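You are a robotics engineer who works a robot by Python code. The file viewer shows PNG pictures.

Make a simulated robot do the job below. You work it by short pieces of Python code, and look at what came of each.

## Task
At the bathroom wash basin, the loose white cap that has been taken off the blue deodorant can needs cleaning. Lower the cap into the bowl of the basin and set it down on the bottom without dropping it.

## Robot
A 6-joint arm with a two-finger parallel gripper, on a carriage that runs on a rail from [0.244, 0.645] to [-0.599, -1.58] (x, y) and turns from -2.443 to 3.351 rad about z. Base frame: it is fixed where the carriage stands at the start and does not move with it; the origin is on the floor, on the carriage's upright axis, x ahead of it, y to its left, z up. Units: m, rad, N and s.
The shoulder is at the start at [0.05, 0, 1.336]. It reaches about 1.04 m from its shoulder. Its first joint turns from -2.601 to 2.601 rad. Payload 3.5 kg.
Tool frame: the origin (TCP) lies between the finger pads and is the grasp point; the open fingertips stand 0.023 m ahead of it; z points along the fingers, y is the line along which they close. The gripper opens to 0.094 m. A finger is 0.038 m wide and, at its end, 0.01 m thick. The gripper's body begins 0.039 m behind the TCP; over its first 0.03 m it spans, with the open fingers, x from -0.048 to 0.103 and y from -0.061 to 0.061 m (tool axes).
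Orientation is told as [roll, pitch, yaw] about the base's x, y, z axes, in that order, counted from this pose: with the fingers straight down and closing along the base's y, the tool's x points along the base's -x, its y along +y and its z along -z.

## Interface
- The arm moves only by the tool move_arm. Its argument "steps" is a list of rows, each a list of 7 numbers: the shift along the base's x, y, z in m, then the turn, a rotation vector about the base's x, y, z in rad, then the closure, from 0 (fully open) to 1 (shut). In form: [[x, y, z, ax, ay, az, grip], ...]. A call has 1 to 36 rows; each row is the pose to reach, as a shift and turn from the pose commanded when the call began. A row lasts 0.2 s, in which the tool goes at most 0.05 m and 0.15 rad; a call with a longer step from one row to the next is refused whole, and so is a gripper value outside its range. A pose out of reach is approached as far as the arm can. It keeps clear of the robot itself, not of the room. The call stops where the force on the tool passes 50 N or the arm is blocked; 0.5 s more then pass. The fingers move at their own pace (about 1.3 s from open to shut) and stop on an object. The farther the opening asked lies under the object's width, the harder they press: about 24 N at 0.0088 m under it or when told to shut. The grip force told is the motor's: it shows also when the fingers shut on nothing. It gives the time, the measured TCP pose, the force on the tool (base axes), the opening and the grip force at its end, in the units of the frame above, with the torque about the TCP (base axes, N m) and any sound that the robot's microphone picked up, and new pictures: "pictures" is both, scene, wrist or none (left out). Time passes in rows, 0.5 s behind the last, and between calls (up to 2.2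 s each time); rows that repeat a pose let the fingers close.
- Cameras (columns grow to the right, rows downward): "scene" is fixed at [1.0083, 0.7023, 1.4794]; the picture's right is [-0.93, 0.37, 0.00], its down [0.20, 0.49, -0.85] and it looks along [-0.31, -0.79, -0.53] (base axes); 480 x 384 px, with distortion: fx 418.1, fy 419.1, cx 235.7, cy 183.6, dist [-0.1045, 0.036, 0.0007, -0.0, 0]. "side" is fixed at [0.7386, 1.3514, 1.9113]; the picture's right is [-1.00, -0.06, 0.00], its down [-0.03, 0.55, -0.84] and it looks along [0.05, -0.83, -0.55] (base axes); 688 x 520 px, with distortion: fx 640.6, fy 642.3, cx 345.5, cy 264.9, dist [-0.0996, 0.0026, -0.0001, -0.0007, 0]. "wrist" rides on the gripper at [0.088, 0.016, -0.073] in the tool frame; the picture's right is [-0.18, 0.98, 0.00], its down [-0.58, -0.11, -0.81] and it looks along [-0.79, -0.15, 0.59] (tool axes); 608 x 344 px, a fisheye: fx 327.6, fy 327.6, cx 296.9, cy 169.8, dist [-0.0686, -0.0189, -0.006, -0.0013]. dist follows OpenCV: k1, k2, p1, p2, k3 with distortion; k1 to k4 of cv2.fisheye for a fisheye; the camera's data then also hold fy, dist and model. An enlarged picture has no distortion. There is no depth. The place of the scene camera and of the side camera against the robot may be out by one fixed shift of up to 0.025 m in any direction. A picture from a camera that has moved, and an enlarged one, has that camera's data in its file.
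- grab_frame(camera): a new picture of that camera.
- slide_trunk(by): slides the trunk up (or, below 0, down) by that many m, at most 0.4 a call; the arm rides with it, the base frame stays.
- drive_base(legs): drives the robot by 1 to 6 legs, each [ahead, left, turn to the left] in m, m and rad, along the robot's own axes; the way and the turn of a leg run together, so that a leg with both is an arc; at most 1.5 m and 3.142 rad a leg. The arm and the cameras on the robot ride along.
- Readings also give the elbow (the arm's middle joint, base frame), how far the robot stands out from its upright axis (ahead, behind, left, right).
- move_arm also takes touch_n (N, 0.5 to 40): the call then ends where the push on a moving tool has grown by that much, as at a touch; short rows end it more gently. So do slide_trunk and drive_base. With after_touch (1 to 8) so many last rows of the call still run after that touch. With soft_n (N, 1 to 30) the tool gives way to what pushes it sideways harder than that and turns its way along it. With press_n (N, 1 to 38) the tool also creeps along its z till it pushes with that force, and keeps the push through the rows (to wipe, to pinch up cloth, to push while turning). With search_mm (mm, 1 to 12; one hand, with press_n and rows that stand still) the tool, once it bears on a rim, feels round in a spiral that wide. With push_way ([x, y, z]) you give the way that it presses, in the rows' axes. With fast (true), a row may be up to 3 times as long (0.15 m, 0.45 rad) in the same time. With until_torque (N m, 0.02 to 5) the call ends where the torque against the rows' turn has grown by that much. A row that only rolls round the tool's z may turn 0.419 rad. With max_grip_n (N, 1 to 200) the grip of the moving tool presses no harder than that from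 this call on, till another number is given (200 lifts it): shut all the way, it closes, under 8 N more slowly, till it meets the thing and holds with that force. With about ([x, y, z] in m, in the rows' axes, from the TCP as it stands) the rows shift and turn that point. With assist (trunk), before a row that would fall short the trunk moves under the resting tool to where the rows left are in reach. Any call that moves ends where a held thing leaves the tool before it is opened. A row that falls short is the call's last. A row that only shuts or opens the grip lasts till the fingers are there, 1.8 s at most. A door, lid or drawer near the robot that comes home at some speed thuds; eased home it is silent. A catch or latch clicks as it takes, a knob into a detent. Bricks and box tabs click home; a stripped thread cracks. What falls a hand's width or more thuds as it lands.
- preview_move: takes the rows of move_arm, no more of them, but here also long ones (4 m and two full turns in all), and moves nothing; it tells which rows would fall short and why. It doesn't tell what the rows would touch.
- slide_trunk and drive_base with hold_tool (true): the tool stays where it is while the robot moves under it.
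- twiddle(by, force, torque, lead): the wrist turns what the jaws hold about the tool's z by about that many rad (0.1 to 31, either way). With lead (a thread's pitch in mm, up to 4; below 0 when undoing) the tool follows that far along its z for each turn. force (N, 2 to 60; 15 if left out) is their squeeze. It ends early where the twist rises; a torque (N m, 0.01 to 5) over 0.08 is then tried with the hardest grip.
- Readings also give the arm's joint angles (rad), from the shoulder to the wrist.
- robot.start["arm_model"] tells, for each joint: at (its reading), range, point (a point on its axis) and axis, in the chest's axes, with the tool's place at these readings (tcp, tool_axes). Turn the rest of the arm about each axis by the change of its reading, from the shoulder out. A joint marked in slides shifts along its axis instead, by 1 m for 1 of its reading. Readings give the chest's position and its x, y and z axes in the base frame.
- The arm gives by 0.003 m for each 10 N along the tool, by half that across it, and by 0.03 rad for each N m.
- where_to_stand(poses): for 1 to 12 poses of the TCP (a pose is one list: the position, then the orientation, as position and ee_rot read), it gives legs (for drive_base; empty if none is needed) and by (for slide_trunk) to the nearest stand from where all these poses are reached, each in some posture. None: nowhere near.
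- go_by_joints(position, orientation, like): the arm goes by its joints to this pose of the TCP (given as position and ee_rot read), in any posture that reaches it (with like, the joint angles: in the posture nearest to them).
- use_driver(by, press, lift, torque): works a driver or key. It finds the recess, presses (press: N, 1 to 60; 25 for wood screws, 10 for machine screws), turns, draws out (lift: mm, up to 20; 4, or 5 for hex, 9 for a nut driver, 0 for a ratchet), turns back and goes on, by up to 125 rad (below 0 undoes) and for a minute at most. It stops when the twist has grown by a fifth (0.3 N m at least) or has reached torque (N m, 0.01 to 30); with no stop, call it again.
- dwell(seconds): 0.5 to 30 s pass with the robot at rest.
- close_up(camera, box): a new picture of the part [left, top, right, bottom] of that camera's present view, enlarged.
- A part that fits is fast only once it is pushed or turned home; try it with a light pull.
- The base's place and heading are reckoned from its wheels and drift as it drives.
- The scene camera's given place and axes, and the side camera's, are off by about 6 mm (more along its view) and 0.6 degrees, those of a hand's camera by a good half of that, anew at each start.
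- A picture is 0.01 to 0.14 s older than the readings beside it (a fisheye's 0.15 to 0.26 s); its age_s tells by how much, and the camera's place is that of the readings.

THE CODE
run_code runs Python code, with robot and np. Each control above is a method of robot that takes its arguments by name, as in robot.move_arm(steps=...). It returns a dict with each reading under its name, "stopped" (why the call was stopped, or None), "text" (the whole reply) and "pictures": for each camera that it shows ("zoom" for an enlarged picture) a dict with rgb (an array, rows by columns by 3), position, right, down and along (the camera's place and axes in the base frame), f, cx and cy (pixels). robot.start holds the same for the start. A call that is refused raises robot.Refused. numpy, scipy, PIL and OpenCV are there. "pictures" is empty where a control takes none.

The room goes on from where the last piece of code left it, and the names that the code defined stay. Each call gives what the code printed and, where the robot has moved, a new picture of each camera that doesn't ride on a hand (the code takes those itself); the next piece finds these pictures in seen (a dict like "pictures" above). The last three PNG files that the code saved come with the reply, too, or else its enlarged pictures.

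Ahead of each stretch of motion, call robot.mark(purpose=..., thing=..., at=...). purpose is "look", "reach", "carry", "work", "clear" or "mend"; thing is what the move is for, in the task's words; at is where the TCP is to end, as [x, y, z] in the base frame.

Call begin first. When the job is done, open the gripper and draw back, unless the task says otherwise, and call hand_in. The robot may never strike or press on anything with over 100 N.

Request:
begin()

```text
The code runs in /workdir/runs/start0.
time: 0.0
position: [0.6383, 0.3979, 1.1652]
ee_rot: [0.0, 0.001, 0.0]
ft_force: [0.8, -0.6, -0.3]
moment: [0.03, 0.02, 0.01]
width: 0.094
grasp_force: 0.0
joint angles: [-0.593, 0.0, 0.138, 0.173, 0.0, -1.571, 0.593]
elbow: [0.5575, 0.3415, 1.3384]
trunk travel left (down, up): [-0.861, 0.109]
robot x, y, heading: [-0.0026, 0.0016, -0.002]
stands out: [0.69, 0.787, 0.885, 1.82]
chest position: [0.0008, -0.0002, 1.3365]
chest axes: [[1.0, 0.0, 0.0], [0.0, 1.0, 0.0], [0.0, 0.0, 1.0]]
at 0 s; pictures: scene, side
```

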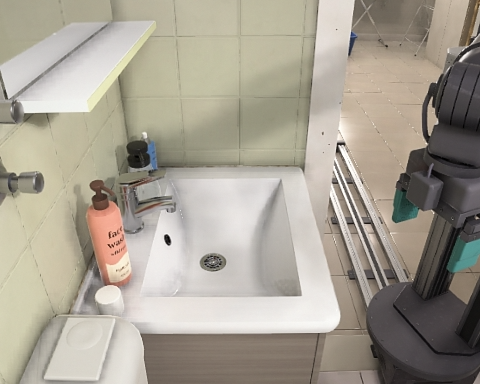

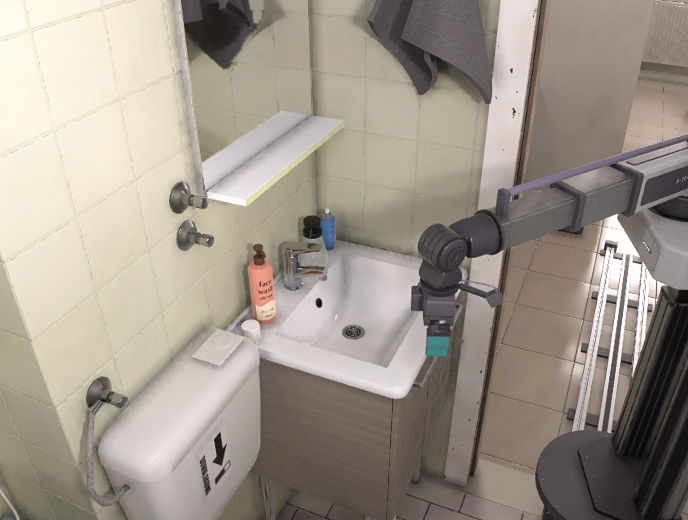

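```python
from PIL import Image
import cv2
print({k:v for k,v in robot.start.items() if k not in('pictures','text')})
def info(p): return {k:v for k,v in p.items() if k!='rgb'}
for k,p in robot.start['pictures'].items(): print(k,info(p))
z1=robot.close_up(camera='scene',box=[70,250,170,330])['pictures']['zoom']
z2=robot.close_up(camera='side',box=[210,290,310,365])['pictures']['zoom']
w=robot.grab_frame(camera='wrist')['pictures']['wrist']
for n,p in (('a',z1),('b',z2),('c',w)):
    print(info(p),p['rgb'].shape); Image.fromarray(p['rgb']).save(n+'.png')
```

```text
{'stopped': None, 'time': 0.0, 'position': [0.6383, 0.3979, 1.1652], 'ee_rot': [0.0, 0.001, 0.0], 'ft_force': [0.8, -0.6, -0.3], 'moment': [0.03, 0.02, 0.01], 'width': 0.094, 'grasp_force': 0.0, 'joint angles': [-0.593, 0.0, 0.138, 0.173, 0.0, -1.571, 0.593], 'elbow': [0.5575, 0.3415, 1.3384], 'trunk travel left (down, up)': [-0.861, 0.109], 'robot x, y, heading': [-0.0026, 0.0016, -0.002], 'stands out': [0.69, 0.787, 0.885, 1.82], 'chest position': [0.0008, -0.0002, 1.3365], 'chest axes': [[1.0, 0.0, 0.0], [0.0, 1.0, 0.0], [0.0, 0.0, 1.0]], 'arm_model': {'at': [-0.59394, 0.0, 0.13718, 0.17244, 0.0, -1.5708, 0.59411], 'range': [[-2.56563, 2.56563], [0.0, 0.0], [0.0, 0.24435], [0.0, 0.24435], [-2.86234, 2.86234], [-2.00713, 2.00713], [-3.00197, 3.00197]], 'point': [[0.05, 0.0, -0.11], [0.05, 0.0, 0.0], [0.3958, 0.2335, 0.0], [0.5553, 0.3412, 0.0], [0.5553, 0.3412, 0.0], [0.6382, 0.3972, 0.0], [0.6382, 0.3972, -0.065]], 'axis': [[0.0, 0.0, -1.0], [0.0, 0.0, 0.0], [0.8287, 0.5597, 0.0], [0.8287, 0.5597, 0.0], [0.8287, 0.5597, 0.0], [0.5597, -0.8287, 0.0001], [0.0, 0.0, -1.0]], 'slides': [False, False, True, True, False, False, False], 'tcp': [0.6382, 0.3972, -0.172], 'tool_axes': [[-1.0, 0.0001, 0.0], [0.0001, 1.0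, 0.0], [0.0, 0.0, -1.0]]}}
scene {'position': array([1.0083, 0.7023, 1.4794]), 'right': array([-0.9303,  0.3667,  0.    ]), 'down': array([ 0.1951,  0.495 , -0.8467]), 'along': array([-0.3105, -0.7877, -0.532 ]), 'f': 418.1, 'cx': 235.7, 'cy': 183.6, 'fy': 419.1, 'dist': array([-0.1045,  0.036 ,  0.0007, -0.    ,  0.    ]), 'model': 'radial', 'age_s': 0.119}
wrist {'position': array([0.5503, 0.4131, 1.2366]), 'right': array([0.1851, 0.9827, 0.0016]), 'down': array([ 0.5815, -0.1108,  0.806 ]), 'along': array([ 0.7922, -0.1482, -0.5919]), 'f': 327.6, 'cx': 296.9, 'cy': 169.8, 'fy': 327.6, 'dist': array([-0.0686, -0.0189, -0.006 , -0.0013]), 'model': 'fisheye', 'age_s': 0.221}
side {'position': array([0.7386, 1.3514, 1.9113]), 'right': array([-0.9984, -0.0565,  0.    ]), 'down': array([-0.0311,  0.5491, -0.8352]), 'along': array([ 0.0472, -0.8338, -0.55  ]), 'f': 640.6, 'cx': 345.5, 'cy': 264.9, 'fy': 642.3, 'dist': array([-0.0996,  0.0026, -0.0001, -0.0007,  0.    ]), 'model': 'radial', 'age_s': 0.115}
{'position': array([1.0083, 0.7023, 1.4794]), 'right': array([-0.9303,  0.3667,  0.    ]), 'down': array([ 0.1951,  0.495 , -0.8467]), 'along': array([-0.3105, -0.7877, -0.532 ]), 'f': 1923.4, 'cx': 783.5, 'cy': -306.3, 'age_s': 0.119} (384, 480, 3)
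{'position': array([0.7386, 1.3514, 1.9113]), 'right': array([-0.9984, -0.0565,  0.    ]), 'down': array([-0.0311,  0.5491, -0.8352]), 'along': array([ 0.0472, -0.8338, -0.55  ]), 'f': 4369.6, 'cx': 930.0, 'cy': -170.3, 'age_s': 0.115} (516, 688, 3)
{'position': array([0.5503, 0.4131, 1.2366]), 'right': array([0.1851, 0.9827, 0.0016]), 'down': array([ 0.5815, -0.1108,  0.806 ]), 'along': array([ 0.7922, -0.1482, -0.5919]), 'f': 327.6, 'cx': 296.9, 'cy': 169.8, 'fy': 327.6, 'dist': array([-0.0686, -0.0189, -0.006 , -0.0013]), 'model': 'fisheye', 'age_s': 0.221} (344, 608, 3)
at 0 s; pictures: a.png, b.png, c.png
```

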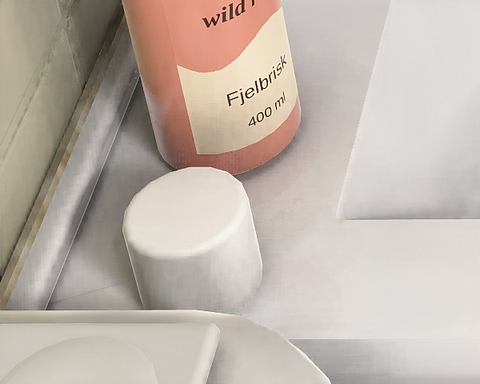

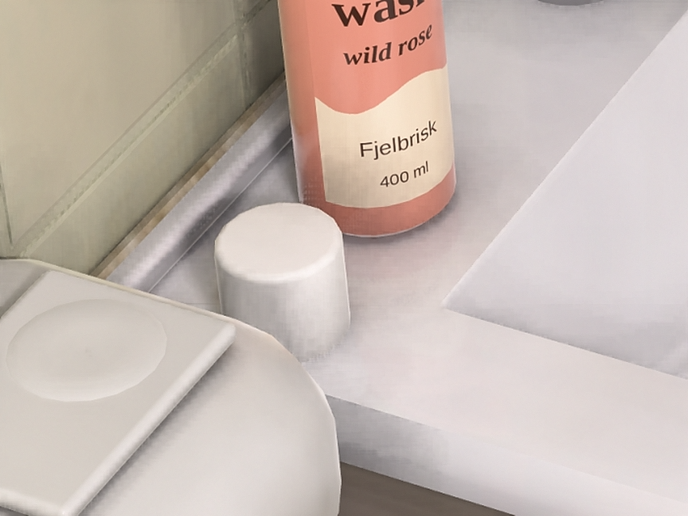

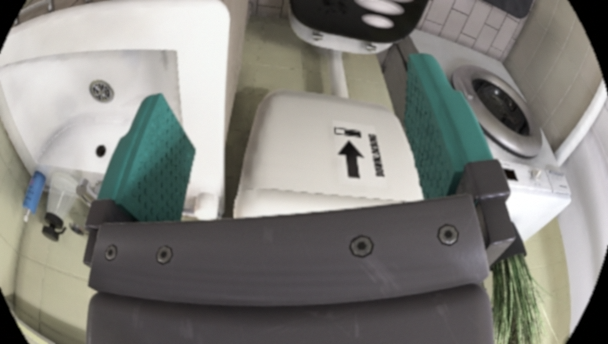

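```python
z3=robot.close_up(camera='scene',box=[60,120,340,344])['pictures']['zoom']
z4=robot.close_up(camera='side',box=[180,190,470,408])['pictures']['zoom']
z5=robot.close_up(camera='side',box=[270,195,370,270])['pictures']['zoom']
def save(p,n,s=2):
    im=Image.fromarray(p['rgb']); im=im.resize((im.width*s,im.height*s),Image.LANCZOS); im.save(n+'.png')
save(z3,'a');save(z4,'b');save(z5,'c',1)
for p in (z3,z4,z5): print(info(p),p['rgb'].shape)
```

```text
{'position': array([1.0083, 0.7023, 1.4794]), 'right': array([-0.9303,  0.3667,  0.    ]), 'down': array([ 0.1951,  0.495 , -0.8467]), 'along': array([-0.3105, -0.7877, -0.532 ]), 'f': 697.2, 'cx': 302.3, 'cy': 108.4, 'age_s': 0.119} (384, 480, 3)
{'position': array([0.7386, 1.3514, 1.9113]), 'right': array([-0.9984, -0.0565,  0.    ]), 'down': array([-0.0311,  0.5491, -0.8352]), 'along': array([ 0.0472, -0.8338, -0.55  ]), 'f': 1504.2, 'cx': 392.9, 'cy': 176.8, 'age_s': 0.115} (516, 688, 3)
{'position': array([0.7386, 1.3514, 1.9113]), 'right': array([-0.9984, -0.0565,  0.    ]), 'down': array([-0.0311,  0.5491, -0.8352]), 'along': array([ 0.0472, -0.8338, -0.55  ]), 'f': 4399.8, 'cx': 519.5, 'cy': 480.3, 'age_s': 0.115} (516, 688, 3)
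at 0 s; pictures: a.png, b.png, c.png
```

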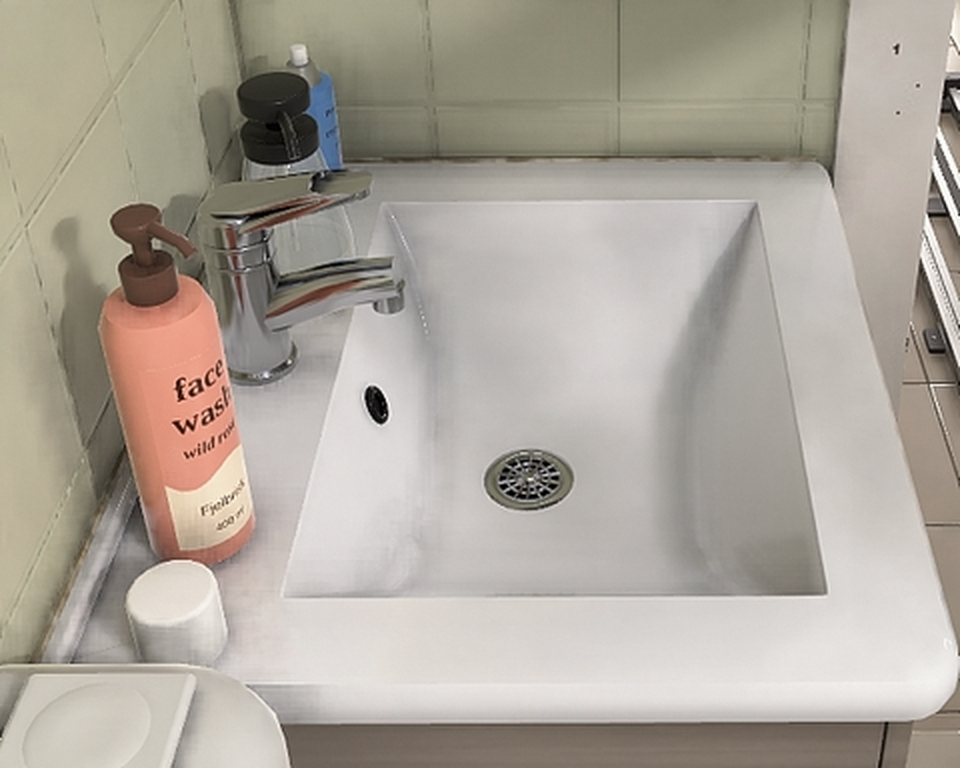

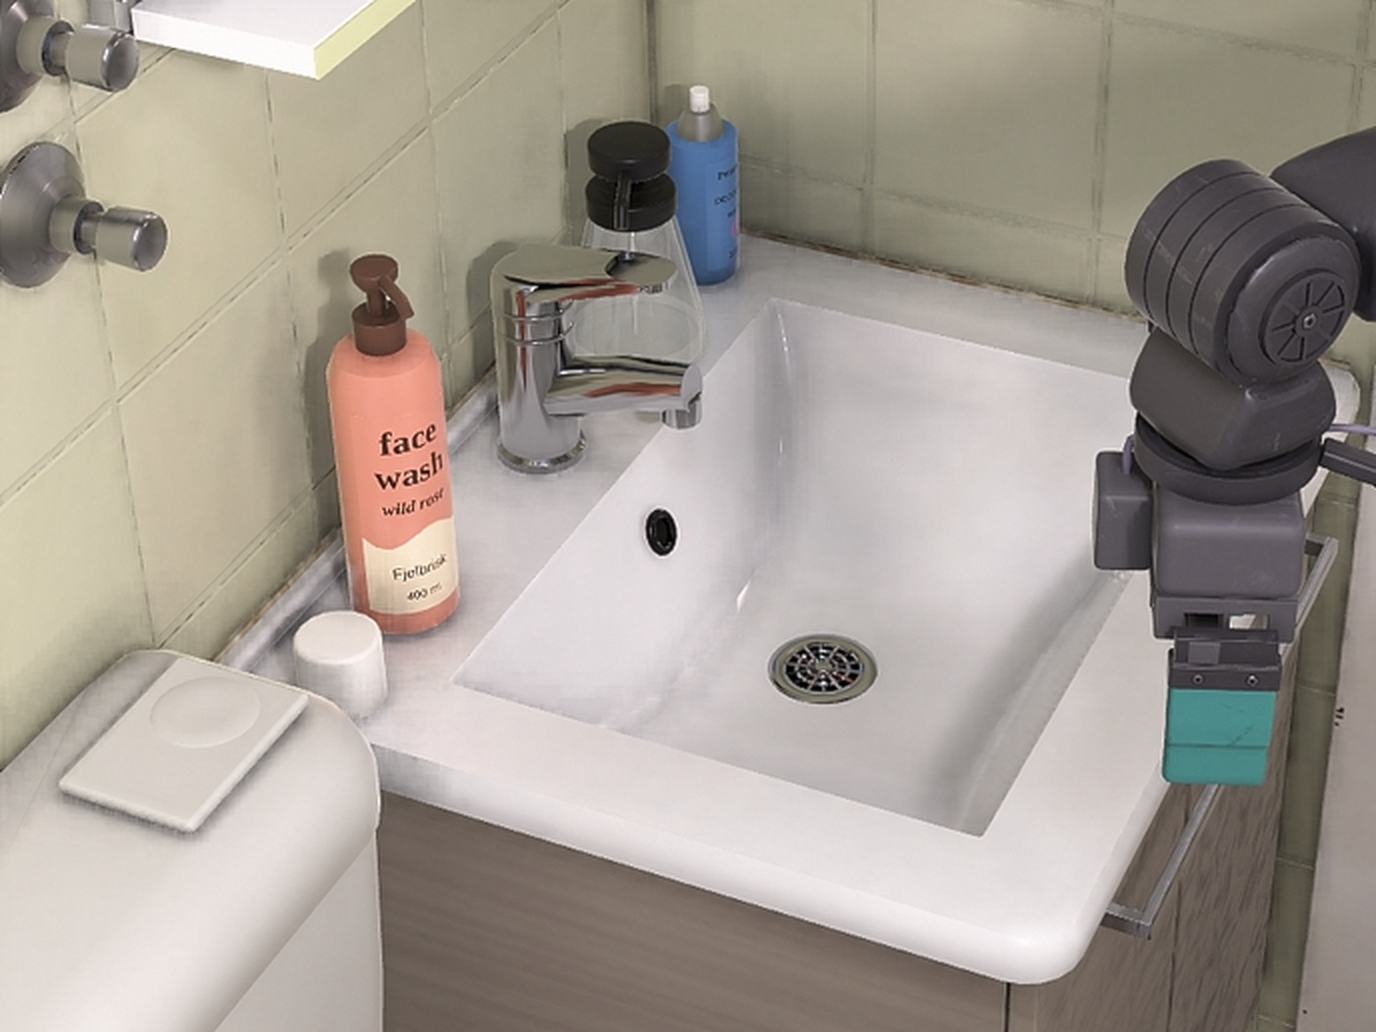

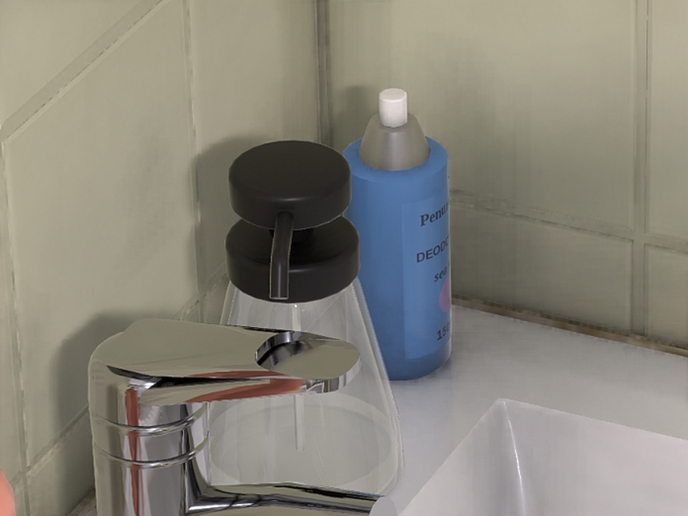

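```python
def ray(p,u,v):
    if 'dist' in p:
        K=np.array([[p['f'],0,p['cx']],[0,p['fy'],p['cy']],[0,0,1.]])
        pt=np.array([[[u,v]]],float)
        if p['model']=='fisheye': x,y=cv2.fisheye.undistortPoints(pt,K,np.array(p['dist']))[0,0]
        else: x,y=cv2.undistortPoints(pt,K,np.array(p['dist']))[0,0]
    else: x,y=(u-p['cx'])/p['f'],(v-p['cy'])/p['f']
    d=np.array(p['along'])+x*np.array(p['right'])+y*np.array(p['down'])
    return np.array(p['position']),d/np.linalg.norm(d)
def tri(*rs):
    A=np.zeros((3,3));b=np.zeros(3)
    for o,d in rs:
        M=np.eye(3)-np.outer(d,d);A+=M;b+=M@o
    x=np.linalg.solve(A,b)
    return x,[np.linalg.norm(np.cross(x-o,d)) for o,d in rs]
def onz(r,z):
    o,d=r; return o+d*(z-o[2])/d[2]
def proj(p,X):
    X=np.atleast_2d(X)-np.array(p['position'])
    c=np.stack([X@p['right'],X@p['down'],X@p['along']],1)
    if 'dist' in p:
        K=np.array([[p['f'],0,p['cx']],[0,p['fy'],p['cy']],[0,0,1.]])
        if p['model']=='fisheye': return cv2.fisheye.projectPoints(c[None],np.zeros(3),np.zeros(3),K,np.array(p['dist']))[0][0]
        return cv2.projectPoints(c,np.zeros(3),np.zeros(3),K,np.array(p['dist']))[0][:,0]
    return np.stack([p['cx']+p['f']*c[:,0]/c[:,2],p['cy']+p['f']*c[:,1]/c[:,2]],1)
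np.set_printoptions(precision=4,suppress=True)
S0=robot.start['pictures']['scene'];D0=robot.start['pictures']['side'];W0=w
print('cap top',tri(ray(z1,186,210),ray(z2,278,240)))
pairs={'near-back corner':((284,597),(453,682)),'near-front':((828,595),(982,836)),'far-back':((384,202),(772,298)),'drain':((529,480),(823,667)),'pump top':((136,214),(373,266)),'nozzle can':((299,48),(699,90)),'spout':((389,308),(681,421)),'tapbase':((262,360),(541,447)),'lever tip':((372,180),(677,270)),'pump spout':((191,253),(409,315)),'flush corner':((195,675),(307,693)),'flush corner2':((34,675),(181,660)),'overflow':((376,405),(661,531))}
P={}
for k,(a,b) in pairs.items():
    P[k],e=tri(ray(z3,a[0]/2-.25,a[1]/2-.25),ray(z4,b[0]/2-.25,b[1]/2-.25)); print(k,P[k],np.round(e,4))
for k,(a,b) in {'shelf near front top':((88,100),(246,199)),'shelf far front top':((156,21),(345,120)),'valve low':((40,182),(211,241)),'valve up':((19,111),(205,203))}.items():
    P[k],e=tri(ray(S0,*a),ray(D0,*b)); print(k,P[k],np.round(e,4))
print(proj(W0,P['drain']),proj(W0,P['overflow']),proj(W0,P['near-front']))
print(proj(S0,robot.start['position']),proj(D0,robot.start['position']))
save(S0,'a',3);save(D0,'b',2);save(W0,'c',2)
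```

```text
cap top (array([1.0301, 0.1802, 0.9618]), [np.float64(0.0015437329836267613), np.float64(0.0015437329836265601)])
near-back corner [0.9772 0.1622 0.9195] [0.0011 0.0011]
near-front [0.7058 0.2593 0.9139] [0.0009 0.0009]
far-back [ 0.8347 -0.1937  0.9309] [0.0015 0.0015]
drain [0.7936 0.0146 0.815 ] [0.0009 0.0009]
pump top [1.0097 0.1189 1.1413] [0.0007 0.0007]
nozzle can [ 0.8793 -0.2274  1.0529] [0.0032 0.0032]
spout [ 0.8739 -0.0086  0.9668] [0.0009 0.0009]
tapbase [ 0.9544 -0.0216  0.938 ] [0. 0.]
lever tip [ 0.8749 -0.0184  1.0566] [0.0026 0.0026]
pump spout [0.9897 0.1398 1.1275] [0.0004 0.0004]
flush corner [1.0252 0.2689 0.9989] [0.0014 0.0014]
flush corner2 [1.0906 0.2416 0.9949] [0.003 0.003]
overflow [ 0.8875 -0.0161  0.8858] [0.0003 0.0003]
shelf near front top [1.0025 0.2153 1.3103] [0.0032 0.0032]
shelf far front top [ 0.8269 -0.2395  1.308 ] [0.0053 0.0053]
valve low [1.0673 0.2807 1.2502] [0.0016 0.0016]
valve up [1.0723 0.2652 1.3264] [0.0031 0.0031]
[[109.0669  86.3893]] [[109.2308 149.4001]] [[190.9709  38.1735]]
[[418.3614 217.6432]] [[427.4512 319.6956]]
at 0 s; pictures: a.png, b.png, c.png
```

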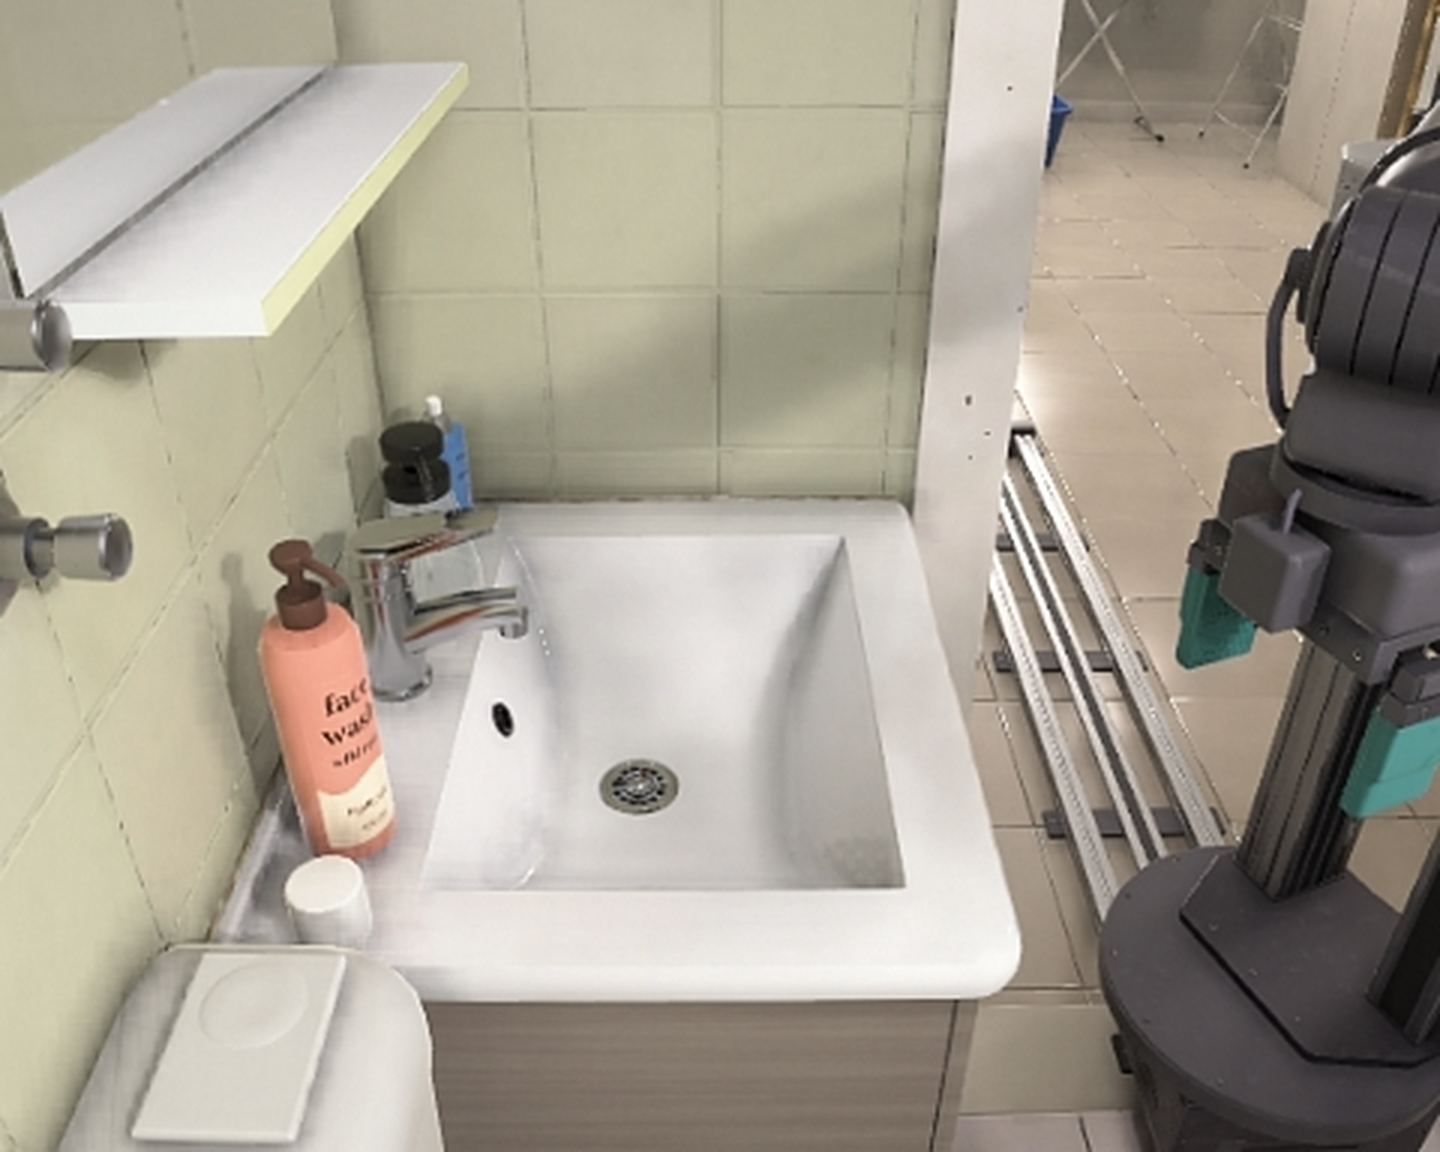

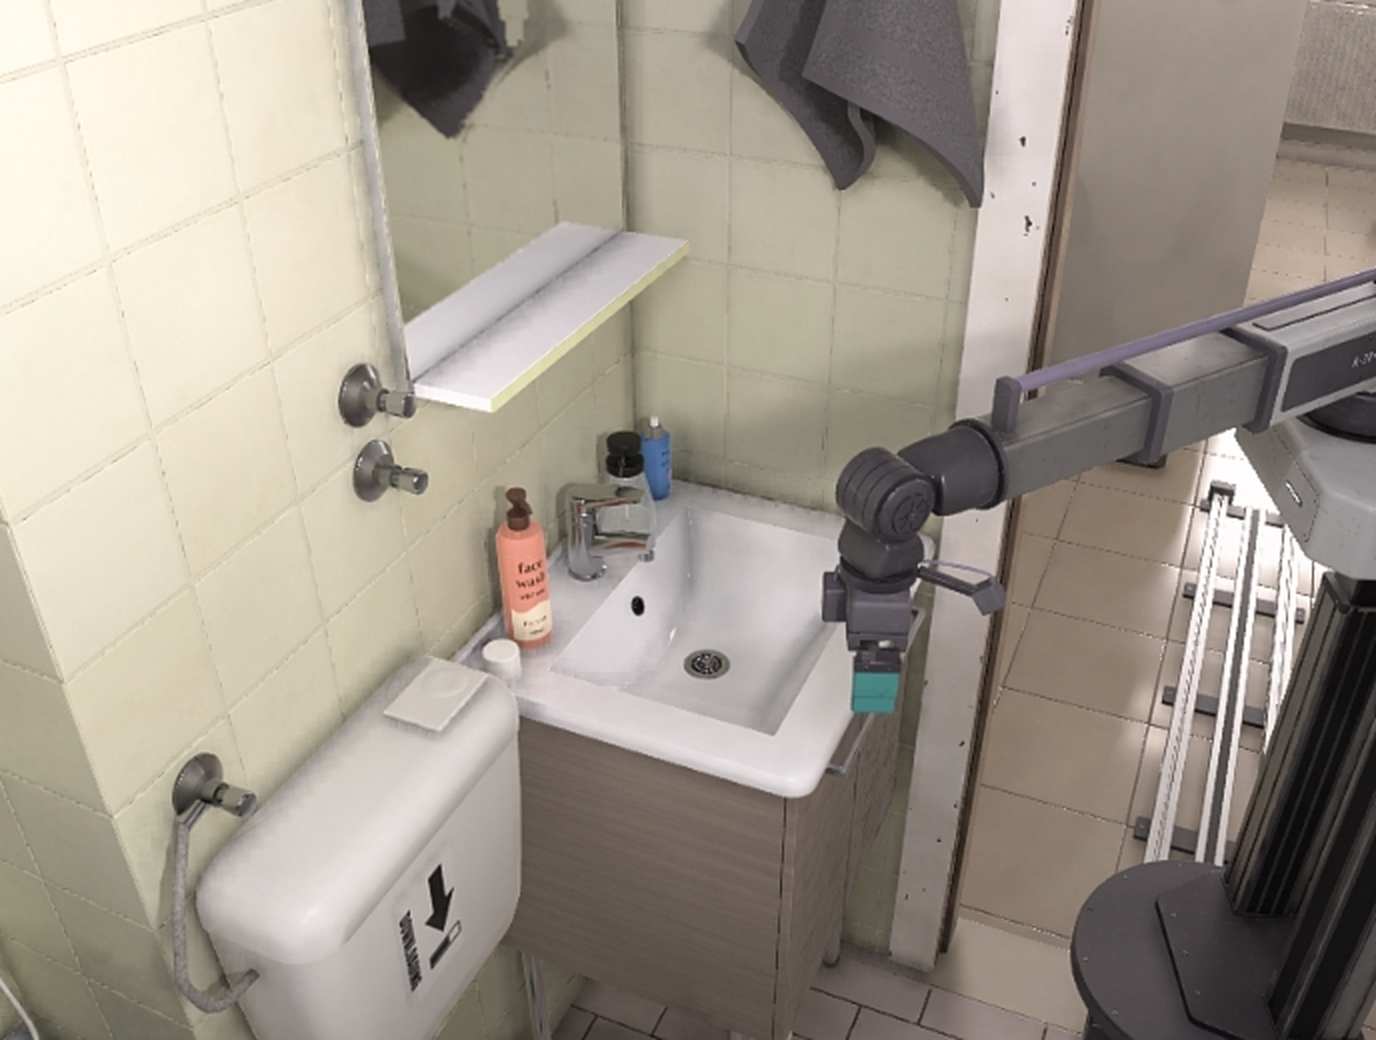

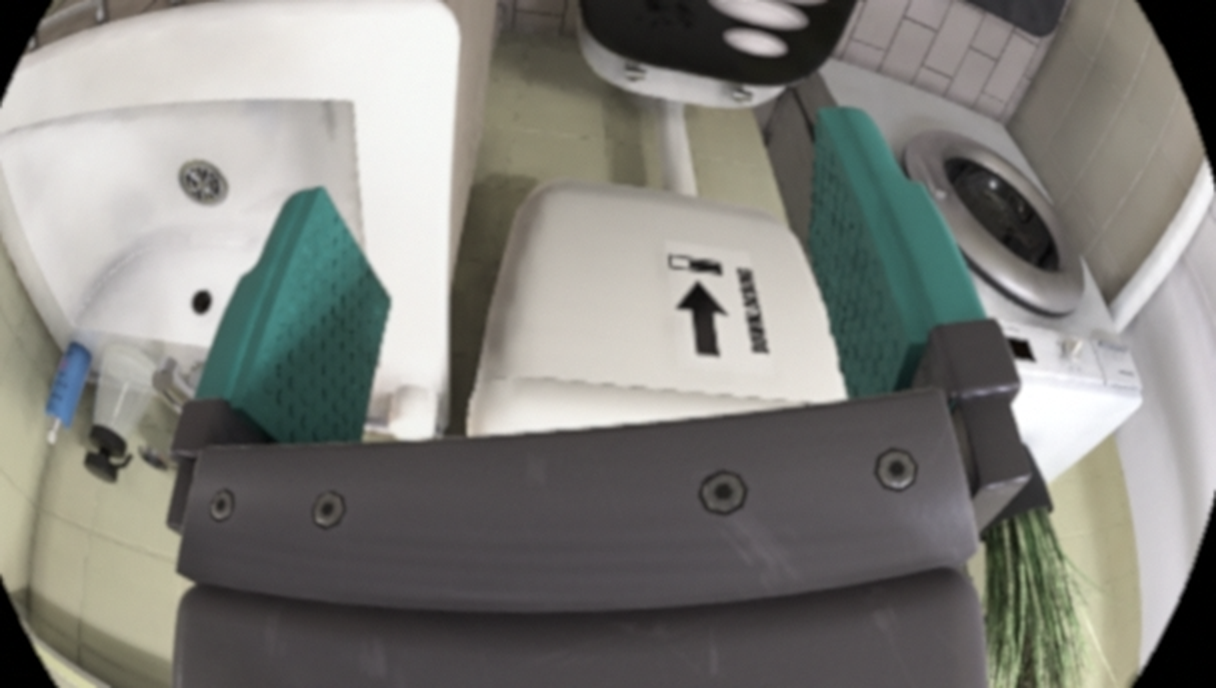

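```python
h1=robot.close_up(camera='scene',box=[320,140,480,280])['pictures']['zoom']
h2=robot.close_up(camera='side',box=[390,270,515,364])['pictures']['zoom']
h3=robot.close_up(camera='side',box=[380,170,640,366])['pictures']['zoom']
save(h1,'a',3);save(h2,'b',2);save(h3,'c',2)
for p in (h1,h2,h3): print(info(p),p['rgb'].shape)
```

```text
{'position': array([1.0083, 0.7023, 1.4794]), 'right': array([-0.9303,  0.3667,  0.    ]), 'down': array([ 0.1951,  0.495 , -0.8467]), 'along': array([-0.3105, -0.7877, -0.532 ]), 'f': 1107.4, 'cx': -208.4, 'cy': 119.5, 'age_s': 0.119} (384, 480, 3)
{'position': array([0.7386, 1.3514, 1.9113]), 'right': array([-0.9984, -0.0565,  0.    ]), 'down': array([-0.0311,  0.5491, -0.8352]), 'along': array([ 0.0472, -0.8338, -0.55  ]), 'f': 3479.0, 'cx': -242.1, 'cy': -27.0, 'age_s': 0.115} (516, 688, 3)
{'position': array([0.7386, 1.3514, 1.9113]), 'right': array([-0.9984, -0.0565,  0.    ]), 'down': array([-0.0311,  0.5491, -0.8352]), 'along': array([ 0.0472, -0.8338, -0.55  ]), 'f': 1646.3, 'cx': -88.9, 'cy': 249.7, 'age_s': 0.115} (516, 688, 3)
at 0 s; pictures: a.png, b.png, c.png
```

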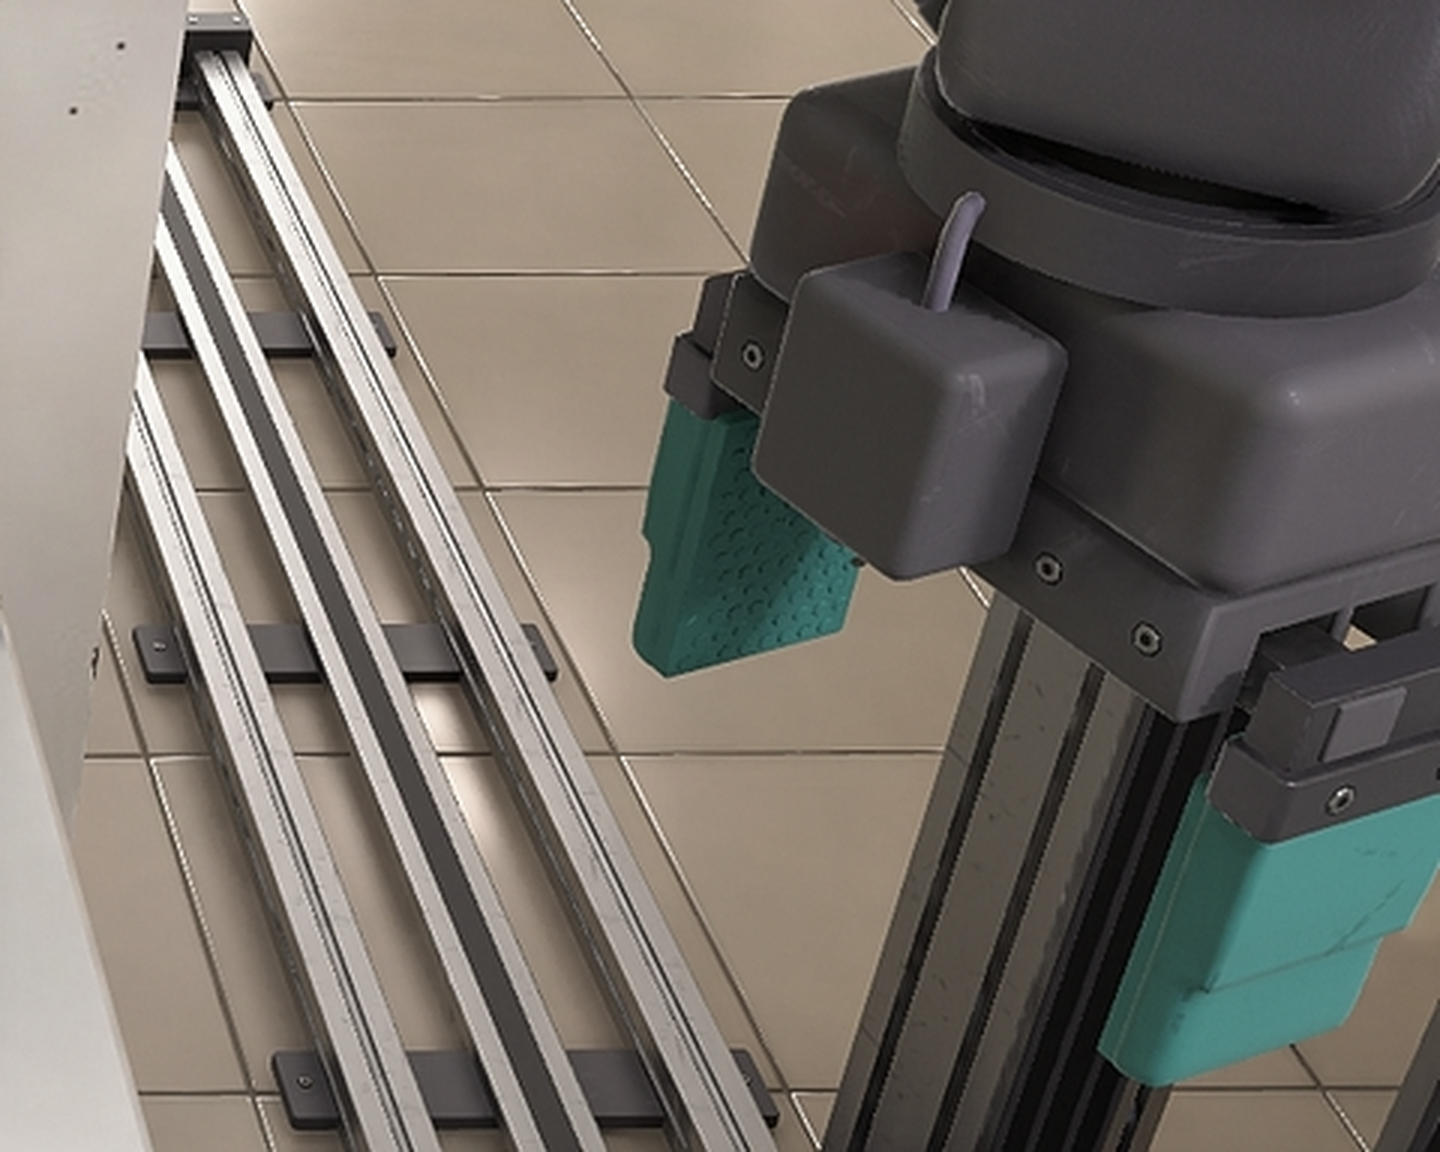

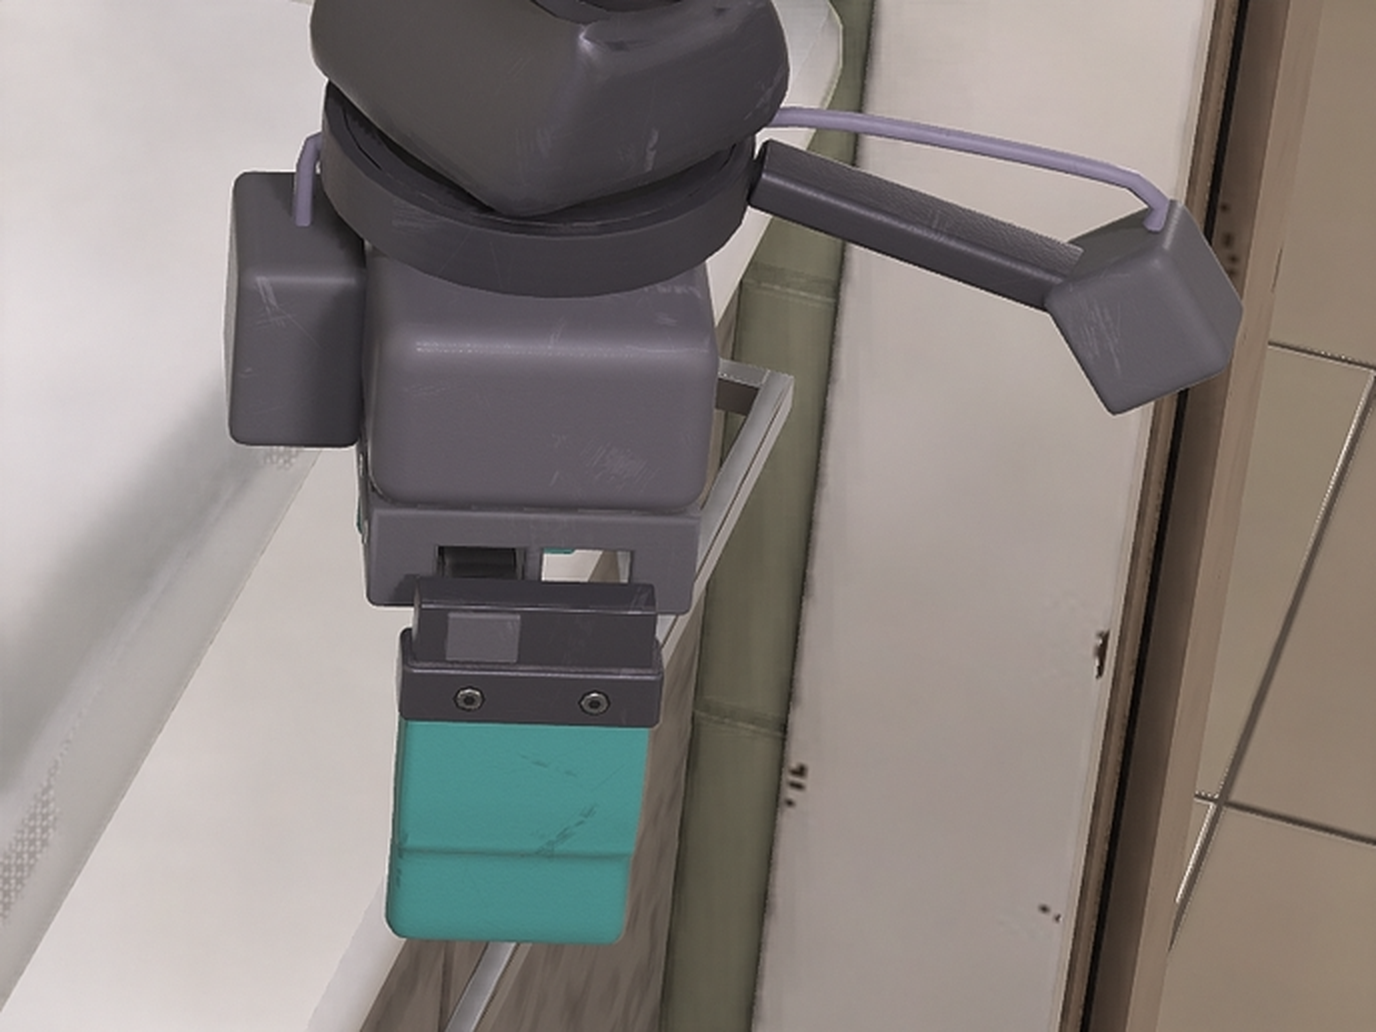

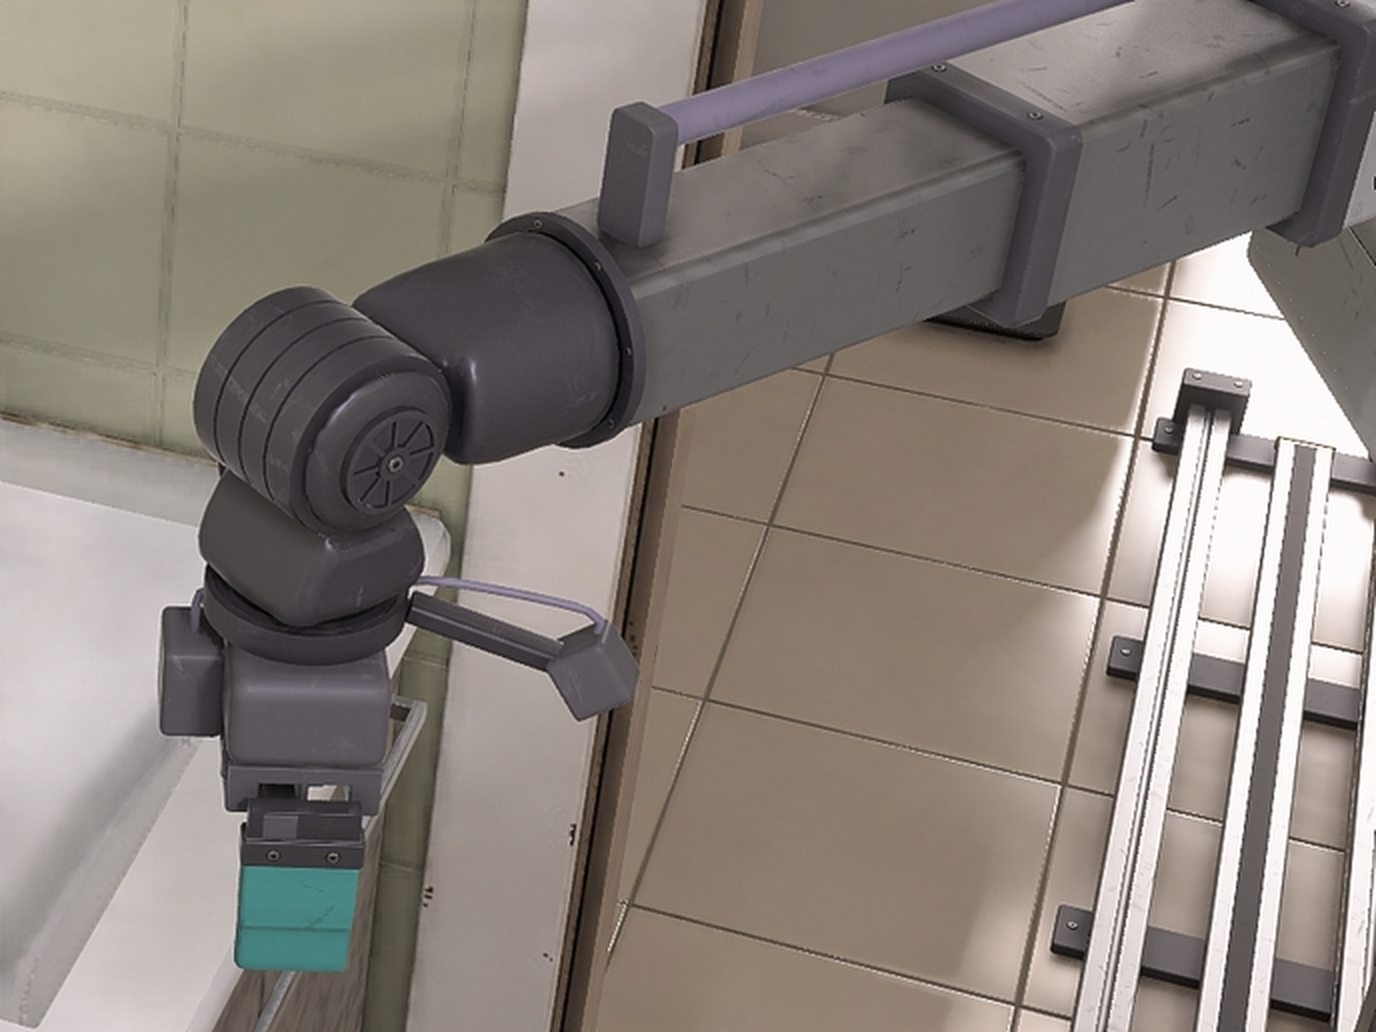

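```python
from scipy.spatial.transform import Rotation as Ro
from scipy.optimize import least_squares
R0=np.diag([-1.,1,-1])
def Rtool(e): return Ro.from_euler('xyz',e).as_matrix()@R0
p0=np.array(robot.start['position']);Rs=Rtool(robot.start['ee_rot'])
def sc(uv,s): return ((uv[0]+.5)/s-.5,(uv[1]+.5)/s-.5)
hp={'screw':((1340,798),(469,699)),'tip':((1137,1087),(388,938)),'rail top corner':((1213,600),(368,503)),'rail low corner':((1180,723),(368,604)),'box top corner':((962,372),(238,268)),'box low corner':((897,581),(232,444)),'cable':((937,308),(303,223)),'step':((1205,992),(400,850)),'holder top':((1283,783),(405,664))}
for k,(a,b) in hp.items():
    X,e=tri(ray(h1,*sc(a,3)),ray(h2,*sc(b,2))); print(k,Rs.T@(X-p0),np.round(e,4))
for t in [(-.019,-.047,.023),(.019,-.047,.023),(-.019,.047,.023),(-.019,.057,.023),(.019,.057,.023),(.019,.047,.023)]:
    X=p0+Rs@np.array(t); print(t,proj(h1,X)*3,proj(h2,X)*2,proj(W0,X)*2)
wz=robot.close_up(camera='wrist',box=[0,20,260,240])['pictures']['zoom'];save(wz,'a',2);print(info(wz),wz['rgb'].shape)
wz2=robot.close_up(camera='wrist',box=[150,170,260,232])['pictures']['zoom'];save(wz2,'b',2);print(info(wz2),wz2['rgb'].shape)
```

```text
screw [ 0.0035  0.0776 -0.0274] [0.0013 0.0013]
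tip [-0.0054  0.0716  0.0287] [0.0009 0.0009]
rail top corner [-0.0137  0.0626 -0.0548] [0.0013 0.0013]
rail low corner [-0.0125  0.0633 -0.0345] [0.0015 0.0015]
box top corner [-0.0349  0.0322 -0.078 ] [0.0018 0.0018]
box low corner [-0.0339  0.0313 -0.042 ] [0.0012 0.0012]
cable [-0.0236  0.0162 -0.0763] [0.0016 0.0016]
step [-0.0052  0.0756  0.0065] [0.0012 0.0012]
holder top [-0.0071  0.0761 -0.0325] [0.0016 0.0016]
(-0.019, -0.047, 0.023) [[536.8735 611.8173]] [[280.3352 476.2782]] [[417.9404 309.9061]]
(0.019, -0.047, 0.023) [[716.7036 563.7718]] [[492.3617 483.4406]] [[349.3032 193.0793]]
(-0.019, 0.047, 0.023) [[945.2234 964.7432]] [[299.8823 817.2961]] [[825.0634 260.4618]]
(-0.019, 0.057, 0.023) [[ 996.0288 1008.6529]] [[302.1163 856.271 ]] [[866.3977 256.4388]]
(0.019, 0.057, 0.023) [[1194.6926  943.2149]] [[529.9606 864.5585]] [[885.8781 118.7884]]
(0.019, 0.047, 0.023) [[1141.9655  901.3585]] [[526.1038 825.4644]] [[836.8632 120.818 ]]
{'position': array([0.5503, 0.4131, 1.2366]), 'right': array([0.1851, 0.9827, 0.0016]), 'down': array([ 0.5815, -0.1108,  0.806 ]), 'along': array([ 0.7922, -0.1482, -0.5919]), 'f': 239.5, 'cx': 513.5, 'cy': 513.5, 'age_s': 0.221} (608, 608, 3)
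{'position': array([0.5503, 0.4131, 1.2366]), 'right': array([0.1851, 0.9827, 0.0016]), 'down': array([ 0.5815, -0.1108,  0.806 ]), 'along': array([ 0.7922, -0.1482, -0.5919]), 'f': 1578.7, 'cx': 786.3, 'cy': 137.0, 'age_s': 0.221} (608, 608, 3)
at 0 s; pictures: a.png, b.png
```

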